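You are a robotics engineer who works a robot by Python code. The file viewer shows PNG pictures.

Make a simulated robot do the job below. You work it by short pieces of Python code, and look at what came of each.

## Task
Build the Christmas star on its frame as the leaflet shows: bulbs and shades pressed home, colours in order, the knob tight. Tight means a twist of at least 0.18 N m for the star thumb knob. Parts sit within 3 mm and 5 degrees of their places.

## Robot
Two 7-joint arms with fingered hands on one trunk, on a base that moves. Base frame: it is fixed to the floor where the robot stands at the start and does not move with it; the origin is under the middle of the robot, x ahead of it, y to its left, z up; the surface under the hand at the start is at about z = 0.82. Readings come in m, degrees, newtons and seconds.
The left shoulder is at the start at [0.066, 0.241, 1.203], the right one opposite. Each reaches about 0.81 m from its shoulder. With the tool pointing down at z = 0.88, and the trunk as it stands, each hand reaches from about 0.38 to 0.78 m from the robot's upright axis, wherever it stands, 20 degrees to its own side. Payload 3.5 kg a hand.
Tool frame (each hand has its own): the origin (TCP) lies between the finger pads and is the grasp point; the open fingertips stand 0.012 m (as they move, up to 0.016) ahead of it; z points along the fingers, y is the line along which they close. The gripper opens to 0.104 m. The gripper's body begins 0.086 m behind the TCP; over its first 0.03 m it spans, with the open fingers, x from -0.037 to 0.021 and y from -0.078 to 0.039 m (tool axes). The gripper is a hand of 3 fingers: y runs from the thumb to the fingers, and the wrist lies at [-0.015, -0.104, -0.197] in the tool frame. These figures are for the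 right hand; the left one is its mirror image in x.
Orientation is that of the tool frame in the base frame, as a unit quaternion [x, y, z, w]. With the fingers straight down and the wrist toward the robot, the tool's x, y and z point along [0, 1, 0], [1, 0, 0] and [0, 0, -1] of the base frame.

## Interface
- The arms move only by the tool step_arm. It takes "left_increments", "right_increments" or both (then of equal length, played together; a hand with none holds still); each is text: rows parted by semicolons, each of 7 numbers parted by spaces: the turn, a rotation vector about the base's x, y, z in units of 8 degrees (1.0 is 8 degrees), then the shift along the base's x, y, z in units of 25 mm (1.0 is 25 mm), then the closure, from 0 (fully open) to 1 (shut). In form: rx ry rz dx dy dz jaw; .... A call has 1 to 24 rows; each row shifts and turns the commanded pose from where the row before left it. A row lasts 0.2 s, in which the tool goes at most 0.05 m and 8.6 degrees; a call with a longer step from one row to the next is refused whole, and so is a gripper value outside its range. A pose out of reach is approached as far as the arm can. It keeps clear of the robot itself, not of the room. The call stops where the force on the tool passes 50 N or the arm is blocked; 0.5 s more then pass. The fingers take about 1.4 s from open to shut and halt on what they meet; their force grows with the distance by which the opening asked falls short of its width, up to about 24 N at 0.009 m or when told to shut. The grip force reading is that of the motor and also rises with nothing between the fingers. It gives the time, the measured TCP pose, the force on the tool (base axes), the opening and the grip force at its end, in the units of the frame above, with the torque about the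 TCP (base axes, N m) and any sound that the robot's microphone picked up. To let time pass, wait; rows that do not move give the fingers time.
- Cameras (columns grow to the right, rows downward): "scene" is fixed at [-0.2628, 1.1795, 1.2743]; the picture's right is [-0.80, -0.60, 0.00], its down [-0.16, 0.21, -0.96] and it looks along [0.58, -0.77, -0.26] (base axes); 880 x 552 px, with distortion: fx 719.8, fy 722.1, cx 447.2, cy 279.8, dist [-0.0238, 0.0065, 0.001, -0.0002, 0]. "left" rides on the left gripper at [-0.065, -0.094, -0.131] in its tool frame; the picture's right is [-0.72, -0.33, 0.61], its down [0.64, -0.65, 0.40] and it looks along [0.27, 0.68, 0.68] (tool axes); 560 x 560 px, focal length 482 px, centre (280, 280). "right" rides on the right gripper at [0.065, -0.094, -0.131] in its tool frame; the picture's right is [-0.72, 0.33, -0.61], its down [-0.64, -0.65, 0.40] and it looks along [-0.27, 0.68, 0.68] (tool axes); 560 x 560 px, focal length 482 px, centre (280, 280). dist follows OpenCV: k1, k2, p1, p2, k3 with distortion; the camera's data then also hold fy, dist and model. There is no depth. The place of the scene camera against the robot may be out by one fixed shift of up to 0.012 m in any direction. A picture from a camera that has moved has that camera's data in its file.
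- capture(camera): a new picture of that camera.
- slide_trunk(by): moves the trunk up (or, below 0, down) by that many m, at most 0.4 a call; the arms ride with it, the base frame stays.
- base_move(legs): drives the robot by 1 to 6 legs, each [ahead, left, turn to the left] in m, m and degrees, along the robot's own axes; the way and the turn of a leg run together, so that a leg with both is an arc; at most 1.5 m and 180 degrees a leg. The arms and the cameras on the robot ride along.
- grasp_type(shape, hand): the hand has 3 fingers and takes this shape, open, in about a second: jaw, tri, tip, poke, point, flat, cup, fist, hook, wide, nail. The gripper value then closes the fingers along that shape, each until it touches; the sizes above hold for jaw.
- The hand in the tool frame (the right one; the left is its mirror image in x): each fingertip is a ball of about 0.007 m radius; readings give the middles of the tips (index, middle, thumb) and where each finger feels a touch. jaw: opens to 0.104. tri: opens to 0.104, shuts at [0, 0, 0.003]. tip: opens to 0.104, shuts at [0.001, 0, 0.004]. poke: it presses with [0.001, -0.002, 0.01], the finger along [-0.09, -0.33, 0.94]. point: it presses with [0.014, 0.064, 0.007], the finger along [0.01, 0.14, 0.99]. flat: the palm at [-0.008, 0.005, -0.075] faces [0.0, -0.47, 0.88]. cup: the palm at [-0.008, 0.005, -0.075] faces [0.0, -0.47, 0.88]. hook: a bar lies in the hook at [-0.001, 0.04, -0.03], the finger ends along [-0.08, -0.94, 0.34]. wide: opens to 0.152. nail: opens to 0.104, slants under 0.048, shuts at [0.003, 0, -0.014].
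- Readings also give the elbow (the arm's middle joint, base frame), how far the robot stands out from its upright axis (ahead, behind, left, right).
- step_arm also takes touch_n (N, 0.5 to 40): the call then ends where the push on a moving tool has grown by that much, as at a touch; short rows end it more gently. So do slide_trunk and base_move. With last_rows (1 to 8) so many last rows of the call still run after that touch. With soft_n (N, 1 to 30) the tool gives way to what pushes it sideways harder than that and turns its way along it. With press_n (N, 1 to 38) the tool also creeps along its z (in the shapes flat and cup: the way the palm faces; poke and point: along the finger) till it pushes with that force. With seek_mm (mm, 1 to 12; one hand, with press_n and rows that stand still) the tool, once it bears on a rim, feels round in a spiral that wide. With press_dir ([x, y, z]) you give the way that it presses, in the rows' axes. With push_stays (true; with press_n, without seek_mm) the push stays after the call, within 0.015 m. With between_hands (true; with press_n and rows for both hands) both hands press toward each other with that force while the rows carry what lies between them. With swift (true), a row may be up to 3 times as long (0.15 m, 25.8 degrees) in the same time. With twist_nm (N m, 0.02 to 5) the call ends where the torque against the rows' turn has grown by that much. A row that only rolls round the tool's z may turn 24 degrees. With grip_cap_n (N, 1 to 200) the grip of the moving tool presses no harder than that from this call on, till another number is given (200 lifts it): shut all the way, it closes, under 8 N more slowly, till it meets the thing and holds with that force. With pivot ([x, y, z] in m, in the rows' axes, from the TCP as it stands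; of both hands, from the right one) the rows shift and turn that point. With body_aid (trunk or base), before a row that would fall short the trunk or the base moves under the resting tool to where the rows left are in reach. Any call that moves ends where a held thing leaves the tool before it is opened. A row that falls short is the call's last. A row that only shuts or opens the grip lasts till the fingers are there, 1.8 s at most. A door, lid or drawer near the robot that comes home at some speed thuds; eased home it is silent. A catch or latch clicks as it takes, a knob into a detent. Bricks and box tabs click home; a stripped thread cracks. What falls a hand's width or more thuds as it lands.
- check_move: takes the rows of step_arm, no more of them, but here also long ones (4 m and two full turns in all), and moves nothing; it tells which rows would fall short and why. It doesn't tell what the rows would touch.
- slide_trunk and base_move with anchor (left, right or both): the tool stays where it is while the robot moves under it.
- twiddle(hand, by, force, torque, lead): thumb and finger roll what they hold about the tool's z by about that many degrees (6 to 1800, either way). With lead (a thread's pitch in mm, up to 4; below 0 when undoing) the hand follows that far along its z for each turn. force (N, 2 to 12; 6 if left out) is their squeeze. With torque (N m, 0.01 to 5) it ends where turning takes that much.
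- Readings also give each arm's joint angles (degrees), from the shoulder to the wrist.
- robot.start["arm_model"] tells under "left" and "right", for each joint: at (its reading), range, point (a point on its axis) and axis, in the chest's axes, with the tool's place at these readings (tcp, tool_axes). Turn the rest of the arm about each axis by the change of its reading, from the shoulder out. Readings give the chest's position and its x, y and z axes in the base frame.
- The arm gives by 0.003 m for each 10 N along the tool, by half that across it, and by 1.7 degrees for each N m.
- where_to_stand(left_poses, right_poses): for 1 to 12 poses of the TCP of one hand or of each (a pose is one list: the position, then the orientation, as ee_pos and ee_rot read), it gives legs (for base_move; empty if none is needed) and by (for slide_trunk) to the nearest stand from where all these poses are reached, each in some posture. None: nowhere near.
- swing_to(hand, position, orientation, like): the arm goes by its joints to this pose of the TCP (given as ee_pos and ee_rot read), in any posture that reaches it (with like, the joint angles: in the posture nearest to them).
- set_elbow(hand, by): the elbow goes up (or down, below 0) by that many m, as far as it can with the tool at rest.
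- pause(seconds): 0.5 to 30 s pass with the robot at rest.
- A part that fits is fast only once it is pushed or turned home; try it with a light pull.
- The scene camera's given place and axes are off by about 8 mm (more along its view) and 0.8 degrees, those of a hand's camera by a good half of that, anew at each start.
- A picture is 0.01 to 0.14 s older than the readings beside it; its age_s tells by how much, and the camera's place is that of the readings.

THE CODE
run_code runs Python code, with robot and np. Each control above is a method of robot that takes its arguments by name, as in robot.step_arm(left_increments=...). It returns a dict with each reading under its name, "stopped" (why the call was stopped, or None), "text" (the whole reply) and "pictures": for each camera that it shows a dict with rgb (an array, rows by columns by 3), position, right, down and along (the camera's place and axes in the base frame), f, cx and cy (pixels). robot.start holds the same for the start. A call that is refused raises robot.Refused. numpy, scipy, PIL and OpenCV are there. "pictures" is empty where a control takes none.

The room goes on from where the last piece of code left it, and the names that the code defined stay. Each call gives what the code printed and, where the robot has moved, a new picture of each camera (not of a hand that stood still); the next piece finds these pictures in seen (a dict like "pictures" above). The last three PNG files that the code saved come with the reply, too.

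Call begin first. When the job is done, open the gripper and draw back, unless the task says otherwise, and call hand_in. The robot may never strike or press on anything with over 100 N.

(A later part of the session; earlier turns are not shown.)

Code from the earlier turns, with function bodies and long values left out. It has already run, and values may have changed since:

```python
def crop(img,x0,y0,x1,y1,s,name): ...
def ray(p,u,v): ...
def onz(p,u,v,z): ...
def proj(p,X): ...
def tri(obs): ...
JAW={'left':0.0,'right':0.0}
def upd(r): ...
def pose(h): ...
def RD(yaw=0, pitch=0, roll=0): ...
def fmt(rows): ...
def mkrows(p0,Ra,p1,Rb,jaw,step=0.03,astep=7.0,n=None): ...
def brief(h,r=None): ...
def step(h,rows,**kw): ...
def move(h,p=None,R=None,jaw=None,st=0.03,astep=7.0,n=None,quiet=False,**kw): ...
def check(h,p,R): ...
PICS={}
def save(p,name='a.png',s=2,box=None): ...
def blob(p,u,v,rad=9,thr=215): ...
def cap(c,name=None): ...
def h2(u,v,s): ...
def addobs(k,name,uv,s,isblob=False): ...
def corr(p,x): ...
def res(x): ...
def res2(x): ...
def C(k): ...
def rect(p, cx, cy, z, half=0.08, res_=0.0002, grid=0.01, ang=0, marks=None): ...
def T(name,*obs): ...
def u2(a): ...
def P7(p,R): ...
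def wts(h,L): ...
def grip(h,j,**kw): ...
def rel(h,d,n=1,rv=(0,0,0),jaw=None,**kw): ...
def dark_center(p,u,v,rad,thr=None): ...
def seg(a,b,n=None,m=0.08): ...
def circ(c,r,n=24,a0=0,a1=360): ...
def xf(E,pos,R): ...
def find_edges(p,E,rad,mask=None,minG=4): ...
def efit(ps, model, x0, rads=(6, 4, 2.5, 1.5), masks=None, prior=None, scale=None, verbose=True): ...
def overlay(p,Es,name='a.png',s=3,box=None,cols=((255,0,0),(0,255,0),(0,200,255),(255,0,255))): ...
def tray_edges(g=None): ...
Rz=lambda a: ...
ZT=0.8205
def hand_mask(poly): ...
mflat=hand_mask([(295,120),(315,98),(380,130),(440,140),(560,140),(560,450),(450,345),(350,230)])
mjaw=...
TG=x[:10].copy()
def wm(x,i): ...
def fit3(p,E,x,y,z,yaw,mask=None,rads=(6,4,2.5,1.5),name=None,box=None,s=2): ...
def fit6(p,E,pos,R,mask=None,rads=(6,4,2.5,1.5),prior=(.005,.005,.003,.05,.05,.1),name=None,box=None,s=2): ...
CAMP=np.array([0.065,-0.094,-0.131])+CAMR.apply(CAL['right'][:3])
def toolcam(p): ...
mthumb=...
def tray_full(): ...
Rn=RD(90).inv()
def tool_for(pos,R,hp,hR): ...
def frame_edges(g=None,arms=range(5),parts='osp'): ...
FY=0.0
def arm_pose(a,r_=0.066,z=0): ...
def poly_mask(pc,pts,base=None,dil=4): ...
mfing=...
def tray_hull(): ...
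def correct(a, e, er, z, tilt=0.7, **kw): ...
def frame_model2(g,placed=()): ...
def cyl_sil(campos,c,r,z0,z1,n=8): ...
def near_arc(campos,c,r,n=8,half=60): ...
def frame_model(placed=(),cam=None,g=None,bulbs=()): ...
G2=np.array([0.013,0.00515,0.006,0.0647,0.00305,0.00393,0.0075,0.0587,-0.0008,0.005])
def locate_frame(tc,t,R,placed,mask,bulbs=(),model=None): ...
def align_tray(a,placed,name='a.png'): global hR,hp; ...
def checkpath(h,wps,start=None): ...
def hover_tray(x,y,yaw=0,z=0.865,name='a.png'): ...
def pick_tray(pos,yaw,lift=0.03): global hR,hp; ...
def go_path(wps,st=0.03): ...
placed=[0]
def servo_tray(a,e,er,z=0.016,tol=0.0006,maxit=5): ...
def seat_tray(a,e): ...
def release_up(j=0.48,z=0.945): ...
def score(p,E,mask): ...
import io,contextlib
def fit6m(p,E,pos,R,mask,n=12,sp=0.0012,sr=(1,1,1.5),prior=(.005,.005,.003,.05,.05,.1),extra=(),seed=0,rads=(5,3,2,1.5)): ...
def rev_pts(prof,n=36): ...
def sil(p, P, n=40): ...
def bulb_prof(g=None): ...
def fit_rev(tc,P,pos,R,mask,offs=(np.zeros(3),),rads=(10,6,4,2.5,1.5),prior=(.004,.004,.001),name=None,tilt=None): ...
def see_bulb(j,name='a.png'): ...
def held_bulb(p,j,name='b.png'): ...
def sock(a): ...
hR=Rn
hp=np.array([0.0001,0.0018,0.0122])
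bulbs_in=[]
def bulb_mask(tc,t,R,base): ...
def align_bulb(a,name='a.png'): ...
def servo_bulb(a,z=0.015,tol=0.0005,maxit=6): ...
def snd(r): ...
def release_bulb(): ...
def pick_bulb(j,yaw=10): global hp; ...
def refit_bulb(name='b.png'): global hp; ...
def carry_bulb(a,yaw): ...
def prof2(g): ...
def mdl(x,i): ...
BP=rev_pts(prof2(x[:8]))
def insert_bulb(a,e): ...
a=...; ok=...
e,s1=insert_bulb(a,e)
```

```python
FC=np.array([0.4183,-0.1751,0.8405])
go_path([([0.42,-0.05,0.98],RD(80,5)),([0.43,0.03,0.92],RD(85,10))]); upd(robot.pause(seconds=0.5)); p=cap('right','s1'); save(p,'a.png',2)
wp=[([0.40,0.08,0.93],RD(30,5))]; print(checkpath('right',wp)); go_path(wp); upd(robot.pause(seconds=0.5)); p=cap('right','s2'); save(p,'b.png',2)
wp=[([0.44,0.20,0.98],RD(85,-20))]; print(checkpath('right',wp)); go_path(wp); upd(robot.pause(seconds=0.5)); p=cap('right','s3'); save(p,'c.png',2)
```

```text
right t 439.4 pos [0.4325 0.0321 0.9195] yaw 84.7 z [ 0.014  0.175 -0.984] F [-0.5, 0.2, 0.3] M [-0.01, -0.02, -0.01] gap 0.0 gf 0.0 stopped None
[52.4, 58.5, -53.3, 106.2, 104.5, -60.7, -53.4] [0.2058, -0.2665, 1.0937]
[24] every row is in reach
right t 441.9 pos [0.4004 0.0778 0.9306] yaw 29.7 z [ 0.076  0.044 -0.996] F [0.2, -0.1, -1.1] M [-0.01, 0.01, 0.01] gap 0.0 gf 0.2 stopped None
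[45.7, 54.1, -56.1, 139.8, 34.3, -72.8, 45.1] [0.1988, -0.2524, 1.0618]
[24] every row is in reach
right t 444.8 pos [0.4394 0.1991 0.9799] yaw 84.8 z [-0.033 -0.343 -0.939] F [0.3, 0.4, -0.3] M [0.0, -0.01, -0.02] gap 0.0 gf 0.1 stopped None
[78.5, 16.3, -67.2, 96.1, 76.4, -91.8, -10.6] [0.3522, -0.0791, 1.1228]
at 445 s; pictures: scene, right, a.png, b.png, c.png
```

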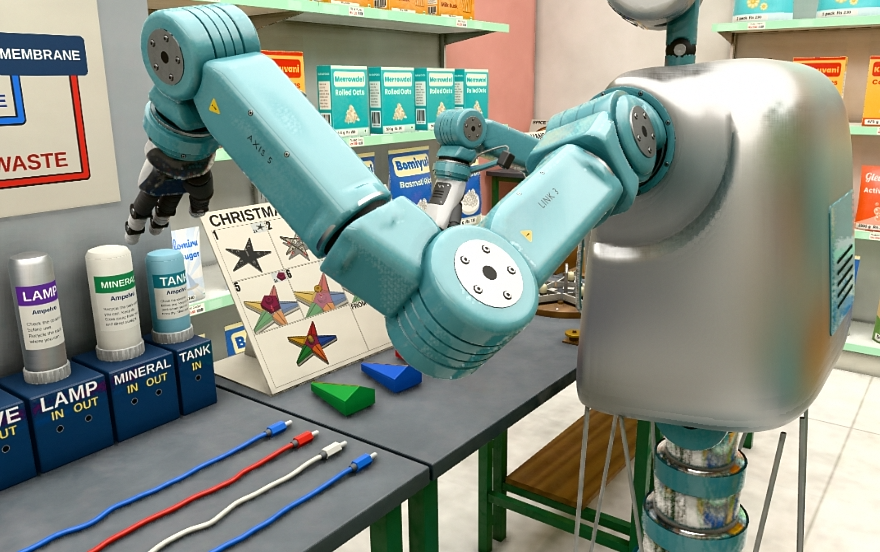

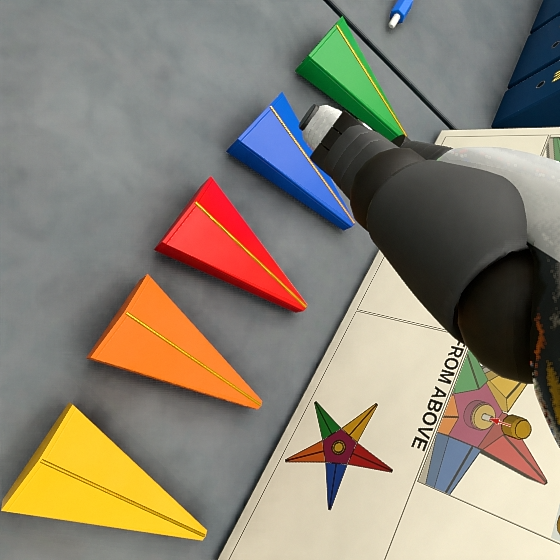

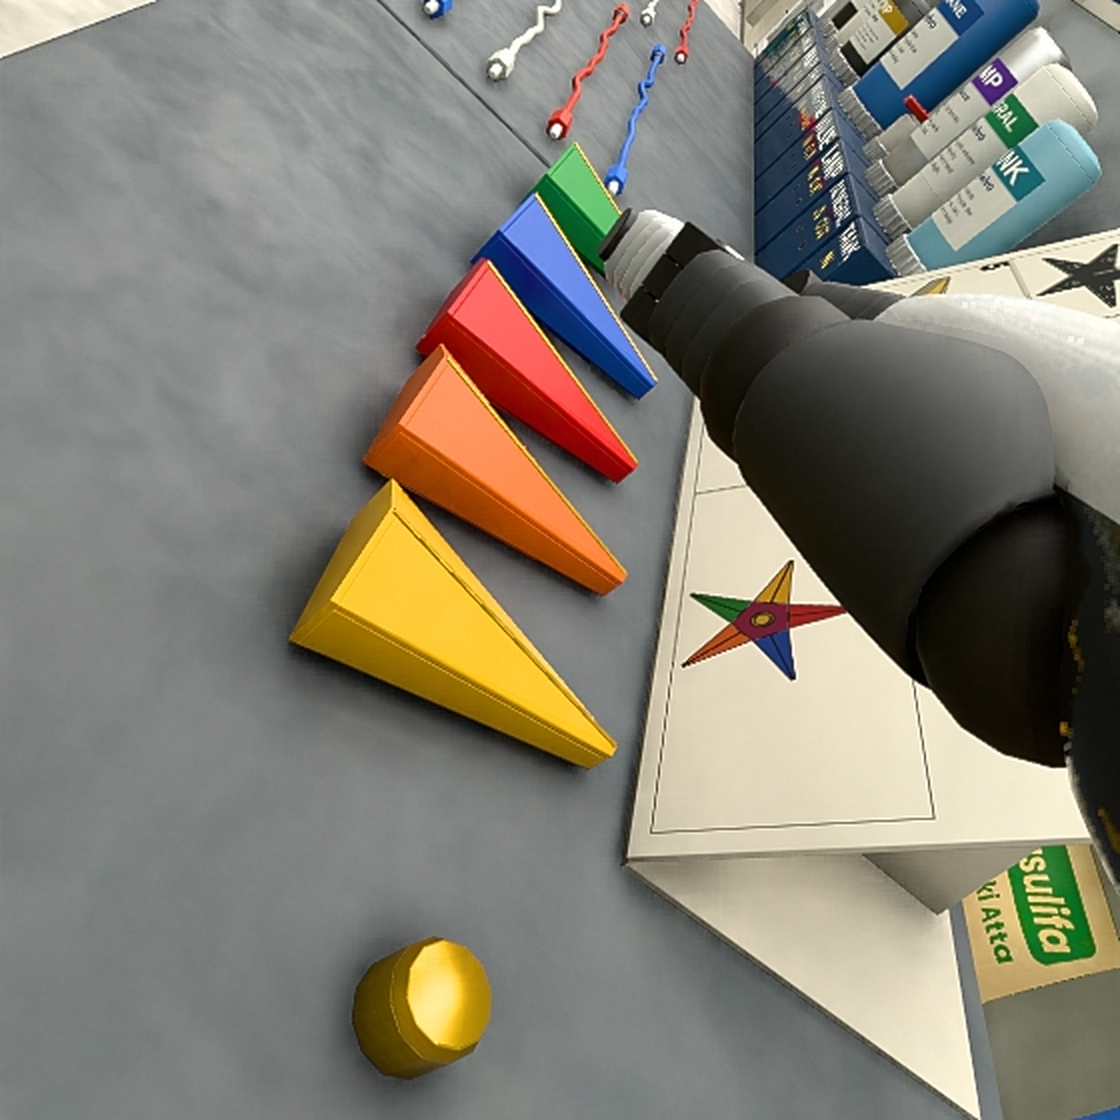

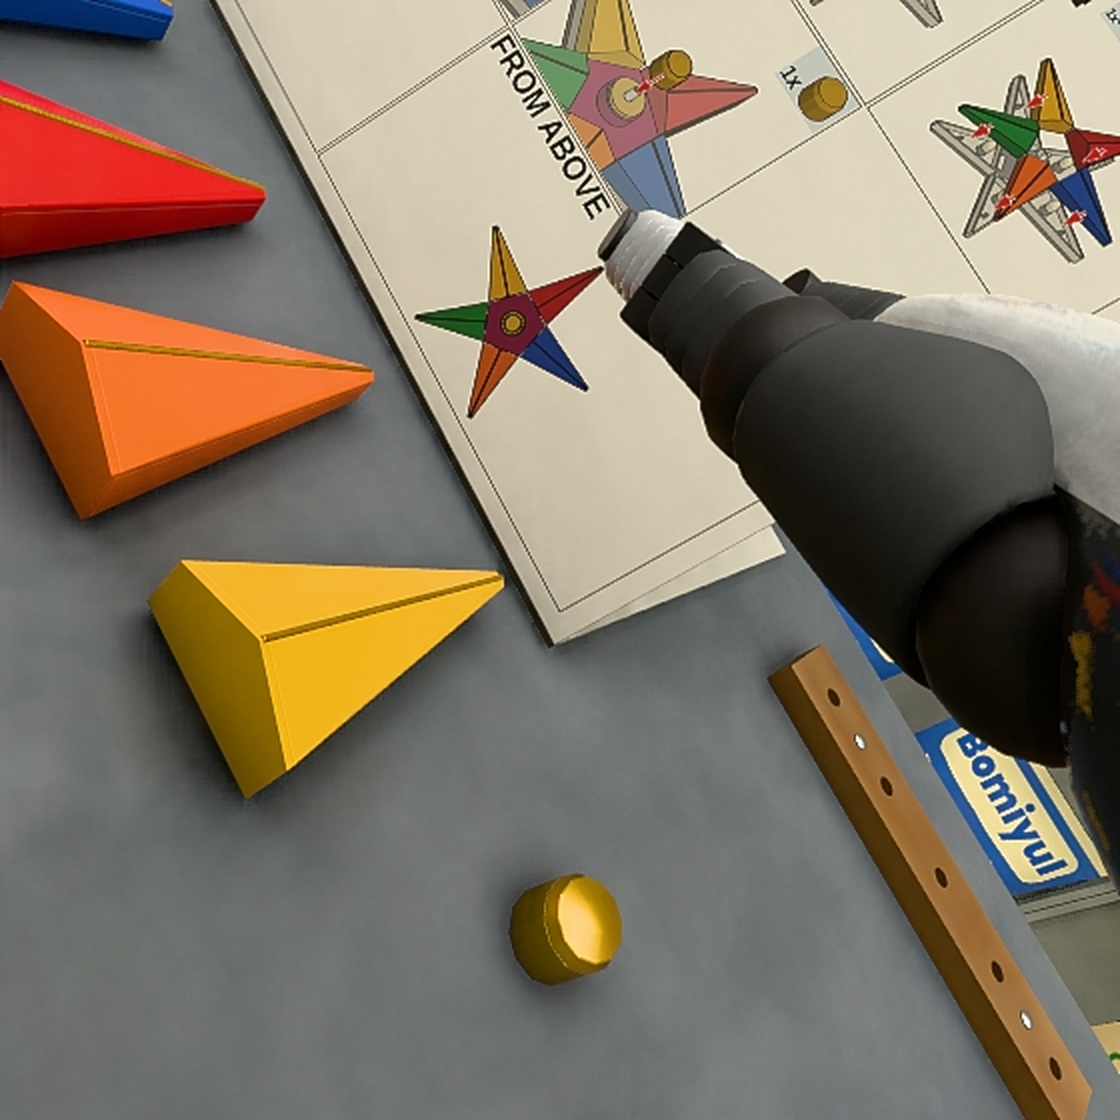

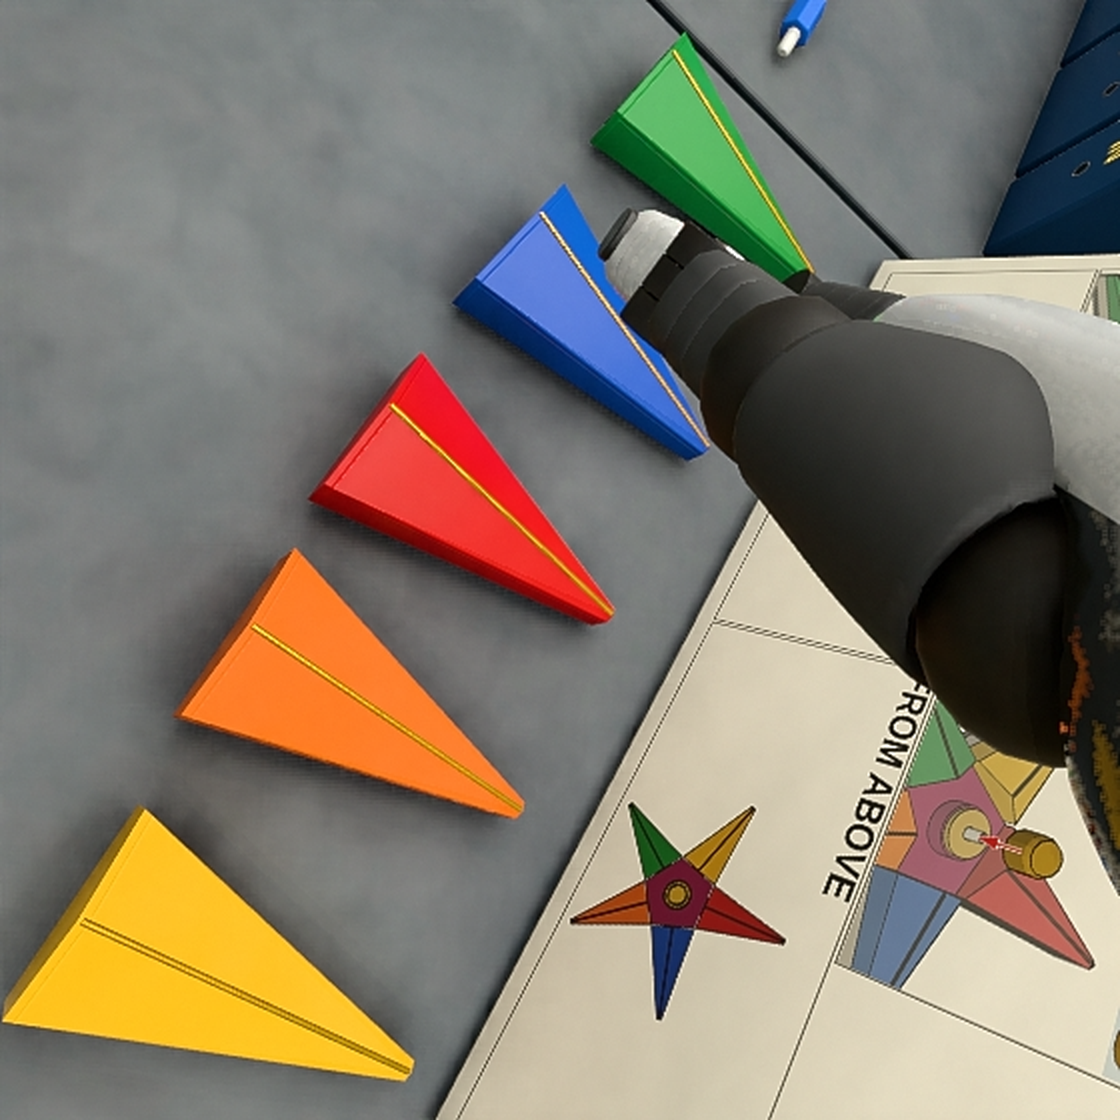

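```python
SG=np.array([0.0286,0.0840,0.003,0.0,0.024,0.038,0.011,0.013])
def shade_geo(g=None):
    wb,xt,wt,z0,h1,h2,h3,h4=SG if g is None else g; xb=-0.0248
    V=np.array([[xb,wb,z0],[xb,-wb,z0],[xb,wb,h1],[xb,-wb,h1],[xb,0,h2],[xt,wt,z0],[xt,-wt,z0],[xt,wt,h3],[xt,-wt,h3],[xt,0,h4]])
    F=[[0,1,3,4,2],[0,2,7,5],[1,3,8,6],[2,4,9,7],[3,4,9,8],[5,6,8,9,7],[0,1,6,5]]
    return V,F
def poly_edges(V,F,cam,skip=(),Vref=None,ds=0.004):
    Vr=V if Vref is None else Vref; c=Vr.mean(0); E={}
    for f in F:
        P=Vr[f]; n=np.linalg.svd(P-P.mean(0))[2][2]; n*=np.sign(n@(P.mean(0)-c)); d=cam-P.mean(0); vis=n@d/np.linalg.norm(d)
        for i in range(len(f)): E.setdefault(tuple(sorted((f[i],f[(i+1)%len(f)]))),[]).append(vis)
    out=[]
    for k,v in E.items():
        if k in skip or max(v)<0.0: continue
        out.append(seg(V[k[0]],V[k[1]],max(2,int(np.linalg.norm(Vr[k[0]]-Vr[k[1]])/ds)),0.12))
    return np.vstack(out)
def shade_edges(cam,g=None):
    V,F=shade_geo(g); return poly_edges(V,F,cam,skip=[(4,9),(7,9),(8,9)],Vref=shade_geo()[0])
T('y ridge',('s1',394,511,2),('s2',263,639,2),('s3',84,921,2)); T('y R',('s1',332,601,2),('s2',288,770,2)); T('y Rb',('s1',290,639,2),('s2',248,798,2)); T('y tipRb',('s1',588,769,2),('t2',716,612,2))
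SH={'yellow':[0.431,0.129,0],'orange':[0.425,0.211,0],'red':[0.422,0.289,0],'blue':[0.43,0.37,0],'green':[0.43,0.47,0]}
p3=C('s3')
for n,(b,t_) in dict(yellow=((84,921),(410,1071)),orange=((255,626),(522,808)),red=((392,406),(612,612)),blue=((542,213),(708,446)),green=((675,51),(812,271))).items():
    B=onz(p3,*h2(*b,2),0.8595); Tt=onz(p3,*h2(*t_,2),0.834); yw=np.degrees(np.arctan2(*(Tt-B)[1::-1])); o=B+0.0238*u2(yw); SH[n]=[o[0],o[1],yw]; print(n,B,Tt,round(yw,1))
ks=['s1','s2','s3','t1','t2']; ps=[C(k) for k in ks]
def mdl(x,i):
    out=[]
    for j,n in enumerate(('yellow','orange')):
        if n=='orange' and ks[i] in('s1','t2'): continue
        o=np.array([x[8+3*j],x[9+3*j],ZT])+x[14+3*i:17+3*i]; o0=np.r_[SH[n][:2],ZT]
        out.append(xf(shade_edges(Rz(-SH[n][2]).apply(ps[i]['position']-o0),x[:8]),o,Rz(x[10+3*j]*1000)))
    return np.vstack(out)
x=efit(ps,mdl,np.r_[SG,np.array(SH['yellow'])/[1,1,1000],np.array(SH['orange'])/[1,1,1000],np.zeros(15)],rads=(6,4,2.5,1.5),masks=[mflat]*5,prior=[.003]*14+[.0007]*15)
print(x[:8]*1000,x[8:14],x[14:]*1000)
overlay(ps[0],[mdl(x,0)],'a.png',5,(130,220,330,400)); overlay(ps[1],[mdl(x,1)],'b.png',4,(0,130,270,410))
```

```text
y ridge [0.4067 0.1281 0.8592] [-0.1  0.5  0.7 -0.7 -0.9 -0.6]
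y R [0.4056 0.0996 0.8458] [-0.7  0.   0.5 -0.6]
y Rb [0.4055 0.0996 0.8245] [-0.5 -0.   0.3 -0.4]
y tipRb [0.5153 0.1276 0.8231] [ 1.1 -0.3 -0.8  0.3]
yellow [0.4071 0.1281 0.8595] [0.5154 0.1285 0.834 ] 0.2
orange [0.4006 0.2103 0.8595] [0.5083 0.2122 0.834 ] 1.0
red [0.3969 0.2886 0.8595] [0.5043 0.2885 0.834 ] -0.1
blue [0.4009 0.3812 0.8595] [0.5078 0.3704 0.834 ] -5.8
green [0.4075 0.4818 0.8595] [0.5134 0.4763 0.834 ] -3.0
fit n 937 inl 878 med 0.03
[28.5943 83.9498  3.2412  2.7016 24.6663 38.4843 13.528  13.    ] [0.4301 0.1284 0.0004 0.4233 0.2109 0.0005] [-0.2103  0.0489  0.8572 -0.1753 -0.1579 -0.0864  0.305  -0.4683  0.1527  0.623   0.1404 -0.0748 -0.3758  0.7962 -0.0519]
at 445 s; pictures: a.png, b.png
```

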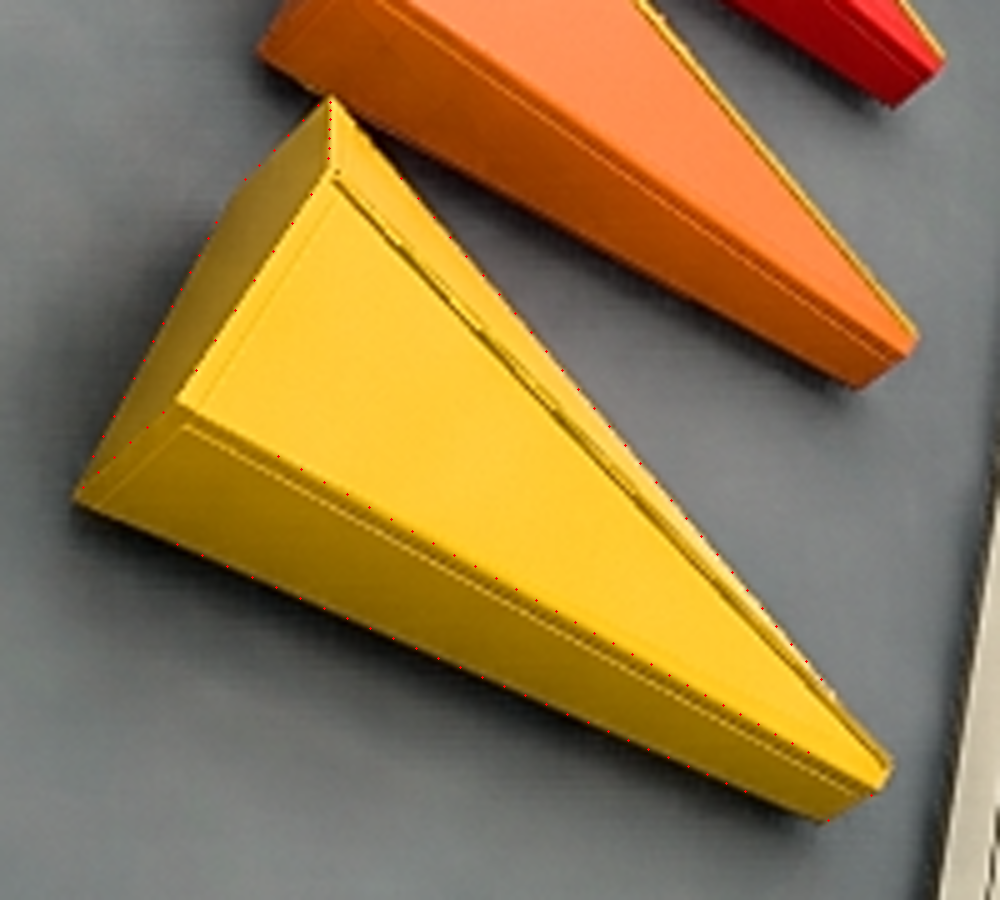

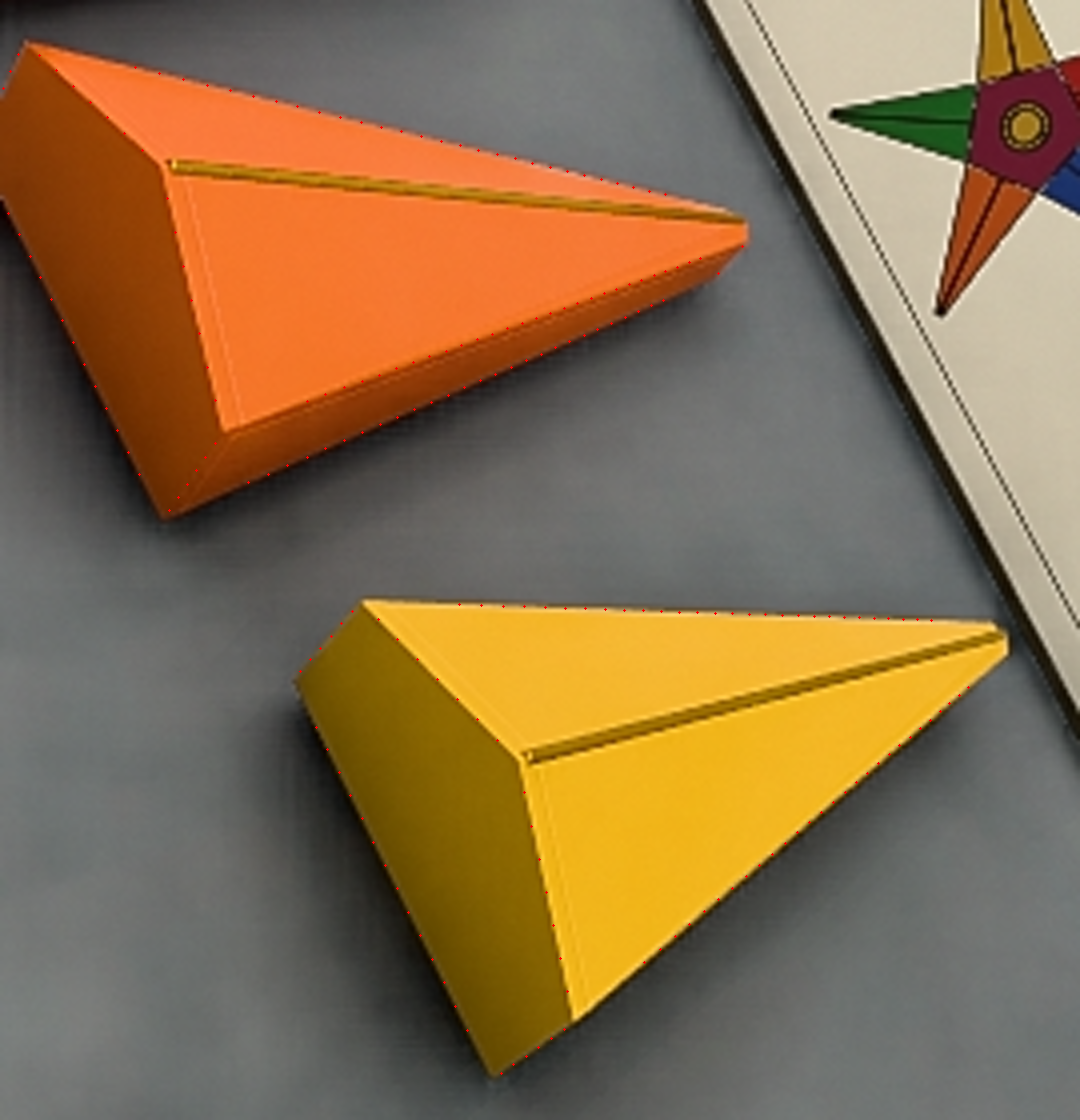

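```python
SG=x[:8].copy(); SG[7]=0.0145
rel('right',[0,0.0,0.0],n=1)
go_path([([0.43,0.25,0.96],RD(86))])
upd(robot.grasp_type(shape='jaw',hand='right')); JAW['right']=0
def shade_fit(tc,pos,R,mask,n=0,prior=(.005,.005,.001,.002,.002,.05),rads=(8,5,3,2,1.5),sr=(0.1,0.1,1.5)):
    E=shade_edges(R.inv().apply(CAMP-pos))
    pos,R=fit6m(tc,E,pos,R,mask,n=n,prior=prior,rads=rads,sr=sr); return pos,R,E
GZ=0.0165
def hover_shade(n,z=0.885):
    x_,y_,yaw=SH[n]; g=np.array([x_,y_,0])+0.0102*u2(yaw)
    wp=[(g+[0,0,0.93],RD(90+yaw)),(g+[0,0,z],RD(90+yaw))]; c=checkpath('right',wp+[(g+[0,0,ZT+GZ],RD(90+yaw))]); print(c)
    JAW['right']=0.42; go_path(wp)
    upd(robot.pause(seconds=0.5)); p=cap('right'); t,R=pose('right'); tc=toolcam(p)
    tp,tR,E=shade_fit(tc,R.inv().apply(np.array([x_,y_,ZT])-t),R.inv()*Rz(yaw),mjaw,n=8)
    overlay(tc,[xf(E,tp,tR)],'a.png',2)
    pos=t+R.apply(tp); yw=(R*tR).as_rotvec(degrees=True); print(n,pos,yw); return pos,yw[2]
pos,yaw=hover_shade('blue')
```

```text
right t 446.5 pos [0.4322 0.2518 0.9602] yaw 85.6 z [-0.    -0.004 -1.   ] F [0.3, -0.3, 0.3] M [0.01, 0.02, 0.01] gap 0.0 gf 0.1 stopped None
[67.6, 19.0, -62.4, 101.3, 73.4, -74.6, -14.4] [0.3263, -0.0945, 1.0738]
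[8, 16, 24] every row is in reach
right t 449.8 pos [0.4336 0.3772 0.8845] yaw 84.0 z [-0.002  0.004 -1.   ] F [-0.5, -0.2, -0.6] M [0.01, 0.0, 0.02] gap 0.0605 gf 0.0 stopped None
[65.9, -1.6, -72.6, 77.3, 63.7, -62.3, -14.1] [0.3254, 0.0142, 1.0561]
best score 73.0
blue [0.4238 0.3795 0.8192] [-0.5834  0.0658 -6.8554]
at 450 s; pictures: scene, right, a.png
```

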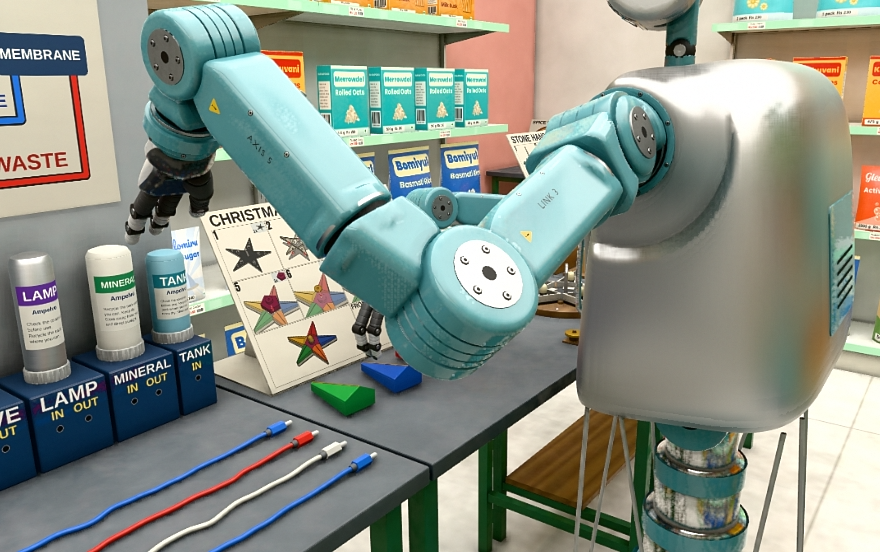

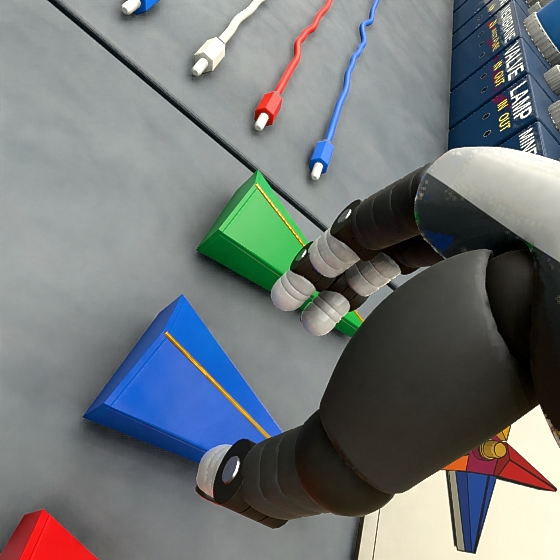

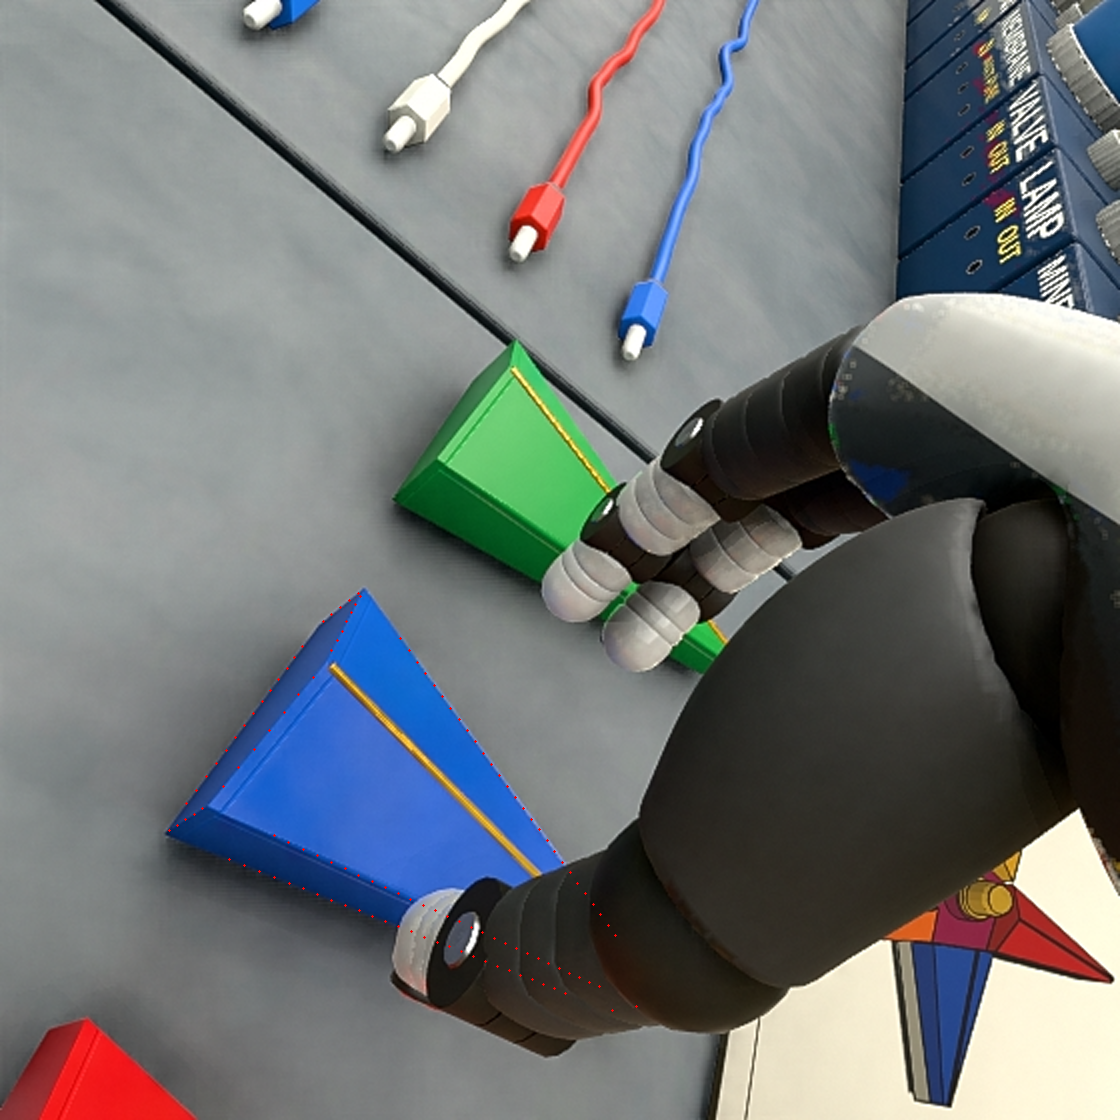

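```python
TR=np.array([0.0383,0.0143,0.0008])
def trim_edges(cam,g=None):
    za,zb,r=TR if g is None else g
    A=np.array([-0.0248,0,za]);B=np.array([0.084,0,zb]); d=(B-A)/np.linalg.norm(B-A); n=np.cross(d,cam-A); n/=np.linalg.norm(n)
    return np.vstack([seg(A+s_*r*n,B+s_*r*n,20,0.05) for s_ in(1,-1)])
ks=['s2','s3','t1']; ps=[C(k) for k in ks]; di={'s2':1,'s3':2,'t1':3}
def mdl(q,i):
    o=np.array([x[11],x[12],ZT])+x[14+3*di[ks[i]]:17+3*di[ks[i]]]; Rr=Rz(x[13]*1000)
    return xf(trim_edges(Rr.inv().apply(ps[i]['position']-o),q),o,Rr)
TR=efit(ps,mdl,TR,rads=(2,1.5,1.2,1.0),masks=[mflat]*3); print(TR*1000)
def shade_edges(cam,g=None):
    V,F=shade_geo(g); return np.vstack([poly_edges(V,F,cam,skip=[(4,9),(7,9),(8,9)],Vref=shade_geo()[0],ds=0.003),trim_edges(cam)])
def pick_shade(pos,yaw,force=10):
    global hp,hR
    t,R=pose('right'); g=np.r_[pos[:2],ZT]+0.0102*u2(yaw)+[0,0,GZ]; Rg=RD(90+yaw)
    d=g-t; rv=(Rg*R.inv()).as_rotvec(degrees=True)
    rel('right',[d[0],d[1],-0.012],n=3,rv=rv)
    r=rel('right',[0,0,d[2]+0.012],n=9,touch_n=2.0); brief('right')
    if r['stopped'] and pose('right')[0][2]>g[2]+0.003: print('STOPPED EARLY'); return False
    grip('right',1.0,grip_cap_n=force); r=rel('right',[0,0,0],n=3)
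    r=rel('right',[0,0,0.04],n=5); brief('right'); print(r.get('right_touch'))
    tc=toolcam(cap('right'))
    hp,hR,E=shade_fit(tc,np.array([0.0102,-0.002,GZ]),Rn,mthumb,n=20,prior=(.005,.005,.003,.05,.05,.1),rads=(6,4,2.5,1.5),sr=(1,1,1.5))
    overlay(tc,[xf(E,hp,hR)],'b.png',3,(100,230,440,520))
    print('in hand',hp,(Rn.inv()*hR).as_rotvec(degrees=True)); return True
ok=pick_shade(pos,yaw)
```

```text
fit n 118 inl 105 med 0.25
[38.4667 14.8587  1.1404]
right t 453.3 pos [0.4312 0.3793 0.8365] yaw 83.1 z [ 0.     0.002 -1.   ] F [0.3, -0.5, 0.9] M [0.05, -0.01, 0.03] gap 0.0605 gf 0.0 stopped None
right t 457.3 pos [0.4318 0.3795 0.8765] yaw 83.1 z [ 0.     0.004 -1.   ] F [0.3, 0.2, -0.3] M [-0.02, -0.02, -0.04] gap 0.0342 gf 9.9 stopped None
[[0.0076, 0.0196, 0.0042], [-0.0107, 0.0159, 0.0035], [0.0018, -0.0231, 0.0036]]
best score 83.6
in hand [ 0.0095 -0.0018  0.0156] [ 0.1897  1.2082 -0.166 ]
at 457 s; pictures: scene, right, b.png
```

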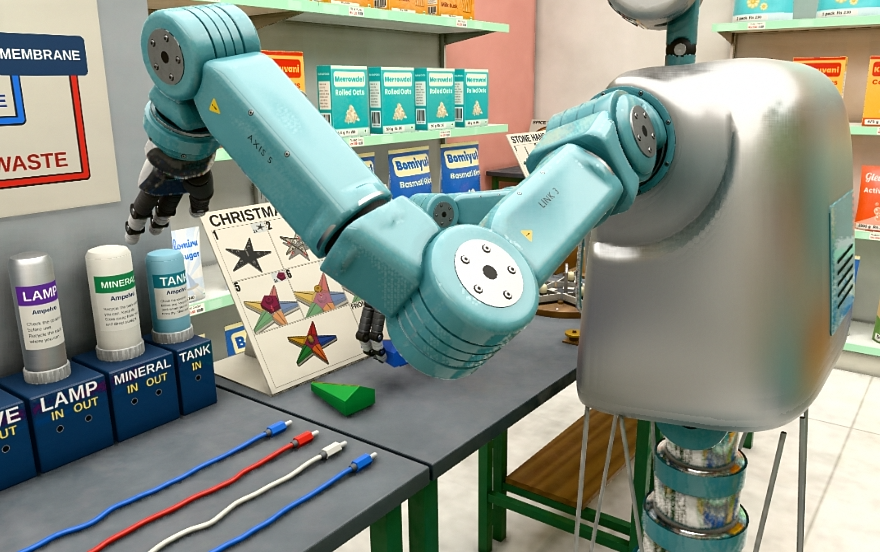

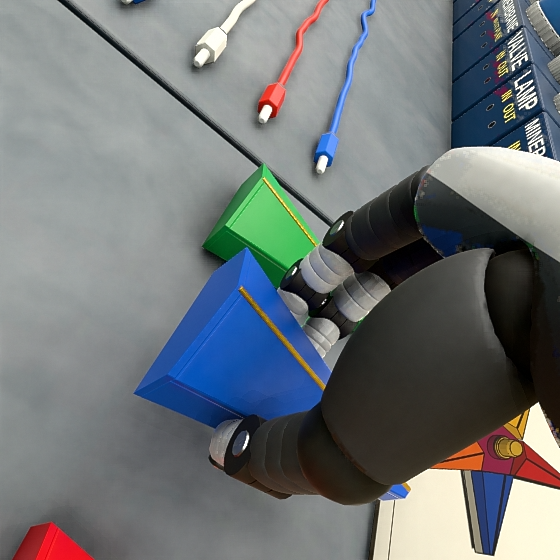

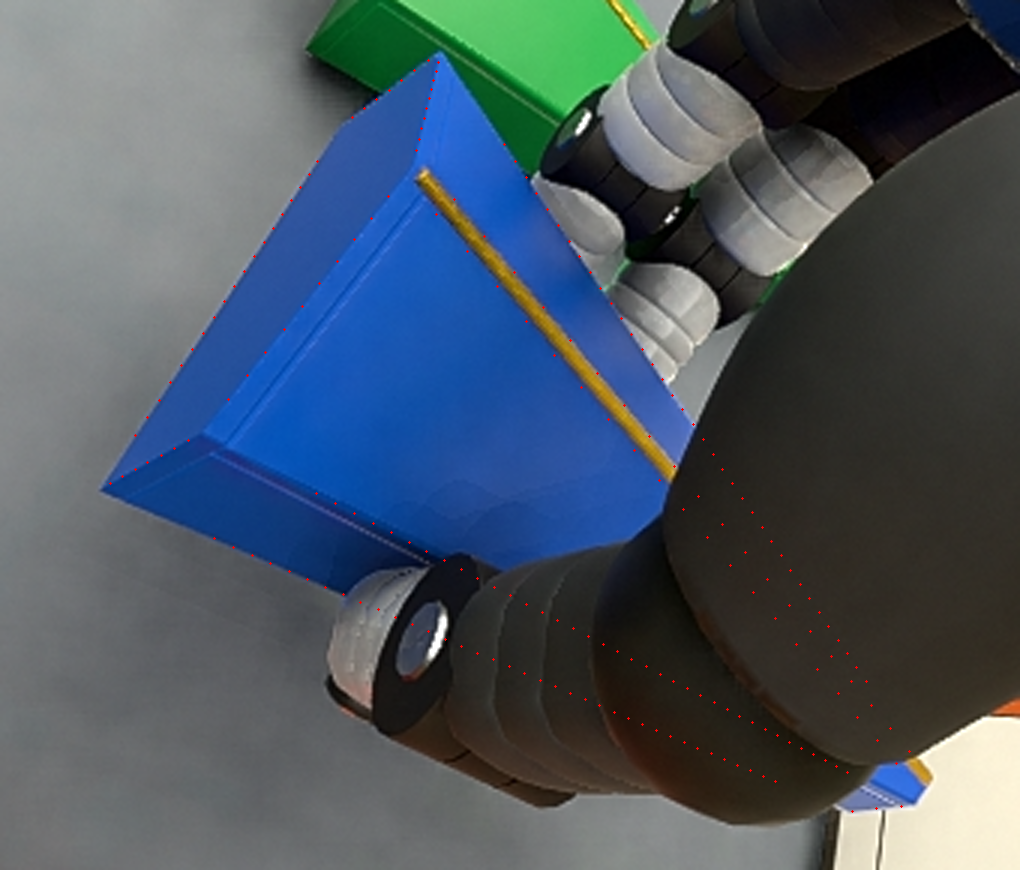

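```python
from scipy.spatial import ConvexHull
def hidden(cam,P,bodies,eps=0.0004):
    h=np.zeros(len(P),bool)
    for V in bodies:
        eq=ConvexHull(V).equations; n=eq[:,:3]; d=eq[:,3]+eps
        f0=n@cam+d; f1=P@n.T+d; den=f0[None]-f1
        with np.errstate(divide='ignore',invalid='ignore'): tt=f0[None]/den
        tin=np.where(den>0,tt,-np.inf).max(1); tout=np.where(den<0,tt,np.inf).min(1)
        h|=(np.maximum(tin,0)<np.minimum(tout,1))
    return h
SZ=TG[4]-SG[3]; shades_on=[]; print(SZ)
def star_model(cam,only=None):
    L=[];B=[rev_pts([(0.0038,0),(0.0038,0.0635)],12)]
    if only is None: L+=[circ([0,0,G2[3]],G2[4],20),cyl_sil(cam,np.zeros(3),G2[5],0.004,0.047,12)]
    for a in (0,72,144,-144,-72):
        c=0.066*u2(a)
        if a in shades_on:
            B.append(Rz(a).apply(shade_geo()[0])+c+[0,0,SZ])
            if only in(None,a): L.append(xf(shade_edges(Rz(-a).apply(cam-c-[0,0,SZ])),c+[0,0,SZ],Rz(a)))
        else:
            B.append(BP[::3]+c+[0,0,0.014])
            if only in(None,a): L.append(xf(tray_edges()[:117],c,Rz(a)))
    E=np.vstack(L); return E[~hidden(cam,E[:,:3],B)]
def locate_star(tc,t,R,m,model=None):
    fp0=R.inv().apply(FC-t); fR0=R.inv()*Rz(FY); cam=fR0.inv().apply(CAMP-fp0); E=(model or star_model)(cam)
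    best=None; rng=np.random.default_rng(1)
    for i in range(5):
        with contextlib.redirect_stdout(io.StringIO()):
            fp,fR=fit6(tc,E,fp0+(rng.normal(0,0.001,3) if i else 0),fR0,m,rads=(6,4,2.5,1.5),prior=(.002,.002,.001,.0015,.0015,.004))
        s_=score(tc,xf(E,fp,fR),m)
        if best is None or s_>best[0]: best=(s_,fp,fR)
    print('star score %.0f'%best[0],end=' '); return best[1],best[2],E,cam
def align_shade(a,name='a.png',local=True):
    global hp,hR
    upd(robot.pause(seconds=0.5)); p=cap('right'); tc=toolcam(p); t,R=pose('right')
    hp,hR,Eh=shade_fit(tc,hp,hR,mthumb,n=3,prior=(.005,.005,.003,.05,.05,.1),rads=(4,2.5,1.5),sr=(.5,.5,.7))
    m=poly_mask(tc,[hR.apply(shade_geo()[0])+hp],mfing,dil=3)
    fp,fR,E,cam=locate_star(tc,t,R,m)
    Et=star_model(cam,only=a); c=0.066*u2(a)
    mm=lambda q,i: xf(xf(xf(Et,-c,Rz(0)),c+[q[0],q[1],0],Rz(q[2]*1000)),fp,fR)
    with contextlib.redirect_stdout(io.StringIO()): q=efit([tc],mm,[0,0,0],rads=(2,1.5,1.2),masks=[m],prior=[.0004,.0004,.0005])
    overlay(tc,[xf(Eh,hp,hR),xf(E,fp,fR),mm(q,0)],name,2)
    tp=fR.inv().apply(hp-fp); tR=fR.inv()*hR
    e=Rz(-a).apply(tp-c)-[0,0,SZ]; er=(Rz(-a)*tR).as_rotvec(degrees=True)
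    to=Rz(-a).apply([q[0],q[1],0])
    print('frame',t+R.apply(fp),'tray',(to*1000).round(2),round(q[2]*1000,2))
    print('  shade off (radial, side, up) mm',(e*1000).round(2),'deg',er.round(2))
    return e,er
def shade_path(a,turn,zend,z=0.955):
    pt,Rt=tool_for(*arm_pose(a,z=SZ+zend),hp,hR); t,R=pose('right')
    return [((np.array([pt[0],pt[1],z])+t)/2,Rz(turn/2)*R),([pt[0],pt[1],z],Rt),(pt,Rt)]
t,R=pose('right')
go_path([([t[0]-0.01,t[1],0.955],R),([0.42,-0.02,0.955],RD(90))])
a=-72; wp=shade_path(a,-72,0.03); c=checkpath('right',wp); print(c)
if 'every row' in c:
    go_path(wp); e,er=align_shade(a)
```

```text
0.01049914445098337
right t 461.7 pos [ 0.4173 -0.0215  0.9572] yaw 90.0 z [ 0.004 -0.006 -1.   ] F [0.1, -0.2, -0.1] M [-0.01, 0.02, 0.01] gap 0.034 gf 10.0 stopped None
[67.2, 64.8, -62.7, 108.7, 106.9, -70.1, -53.5] [0.2009, -0.2833, 1.1454]
[8, 16, 24] every row is in reach
right t 465.7 pos [ 0.4411 -0.2436  0.8966] yaw 18.5 z [ 0.003 -0.02  -1.   ] F [0.5, 0.5, 0.0] M [-0.01, 0.0, 0.0] gap 0.0336 gf 9.7 stopped None
[50.7, 91.0, -66.0, 104.3, 87.7, -31.2, -6.0] [0.0895, -0.3268, 1.1998]
best score 84.0
star score 188 frame [ 0.4189 -0.1752  0.8405] tray [ 0.06 -0.85  0.  ] 0.38
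  shade off (radial, side, up) mm [-3.05 -2.16 28.95] deg [ 0.68 -0.91  0.29]
at 466 s; pictures: scene, right, a.png
```

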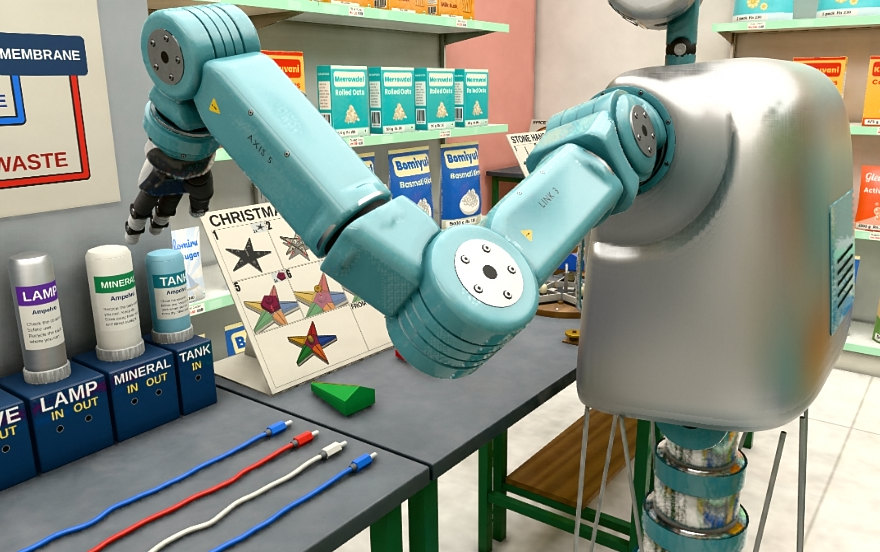

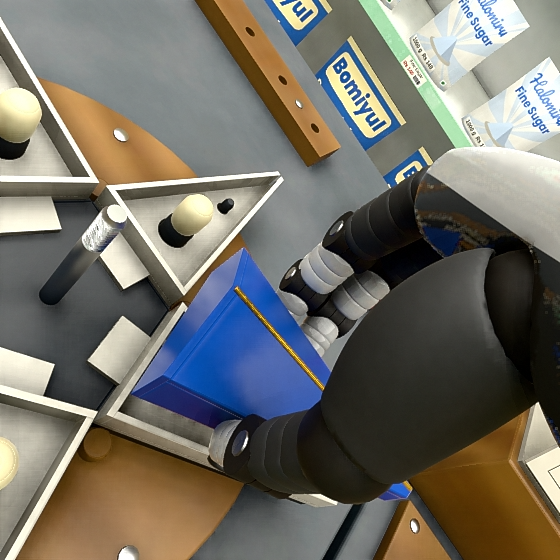

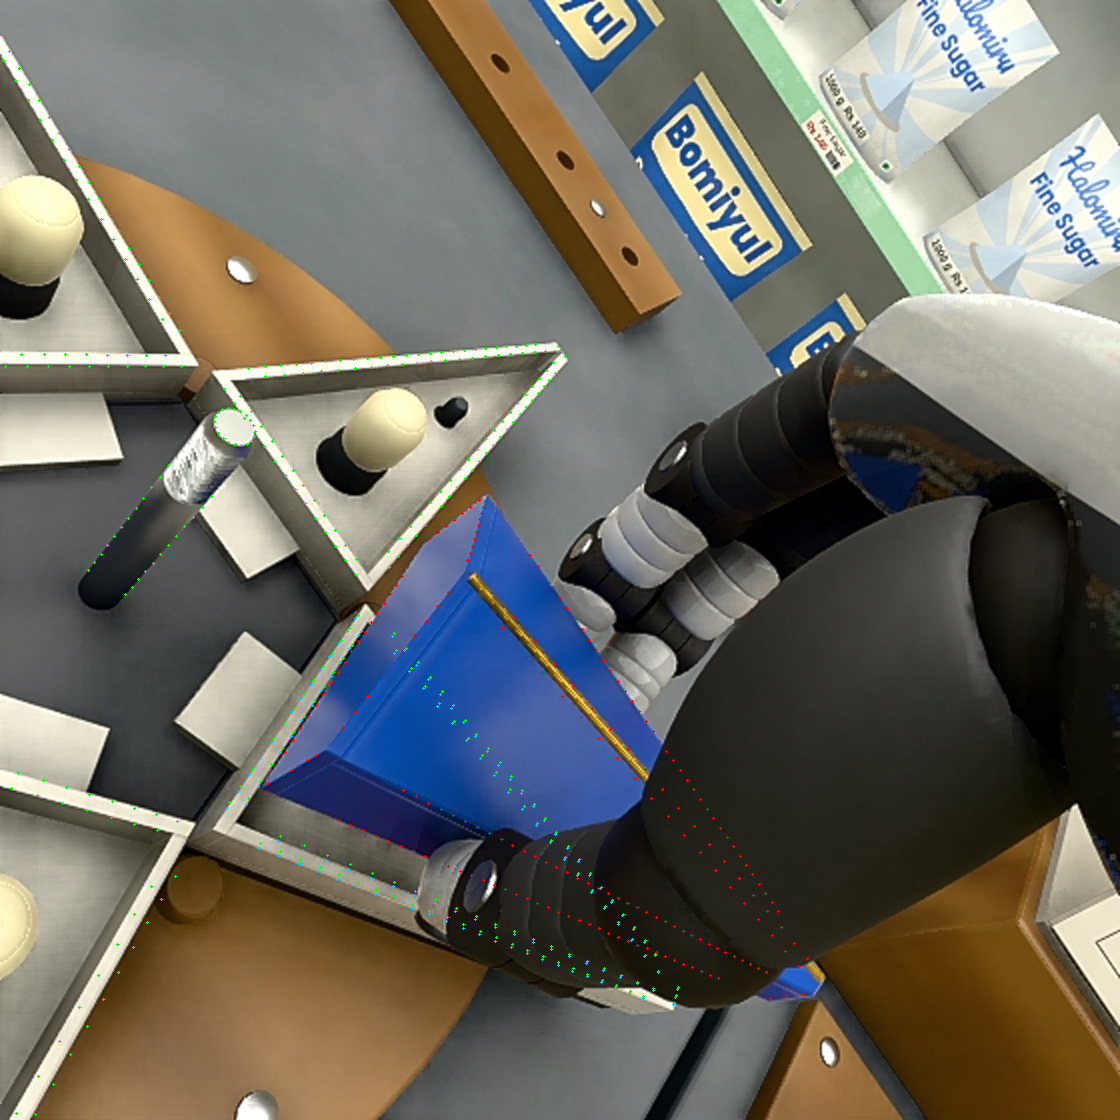

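```python
def servo_shade(a,e,er,off=(0,0,0),z=0.007,tol=0.0006,maxit=6):
    off=np.array(off,float)
    for i in range(maxit):
        ee=e-off
        if np.hypot(ee[0],ee[1])<tol and abs(er[2])<0.5 and abs(e[2]-z)<0.002 and np.hypot(*er[:2])<0.9: break
        g=0.9 if np.hypot(*ee[:2])>0.002 else 0.7
        correct(a,ee*[g,g,1],er*0.8,z,tilt=0.8)
        e,er=align_shade(a)
    return e,er
e,er=servo_shade(a,e,er,off=(0,-0.0005,0))
```

```text
best score 78.4
star score 165 frame [ 0.4191 -0.1753  0.8409] tray [-0.02  0.08  0.  ] -0.04
  shade off (radial, side, up) mm [-0.22 -0.17  7.43] deg [-0.84 -0.16 -0.49]
at 468 s; pictures: scene, right, a.png
```

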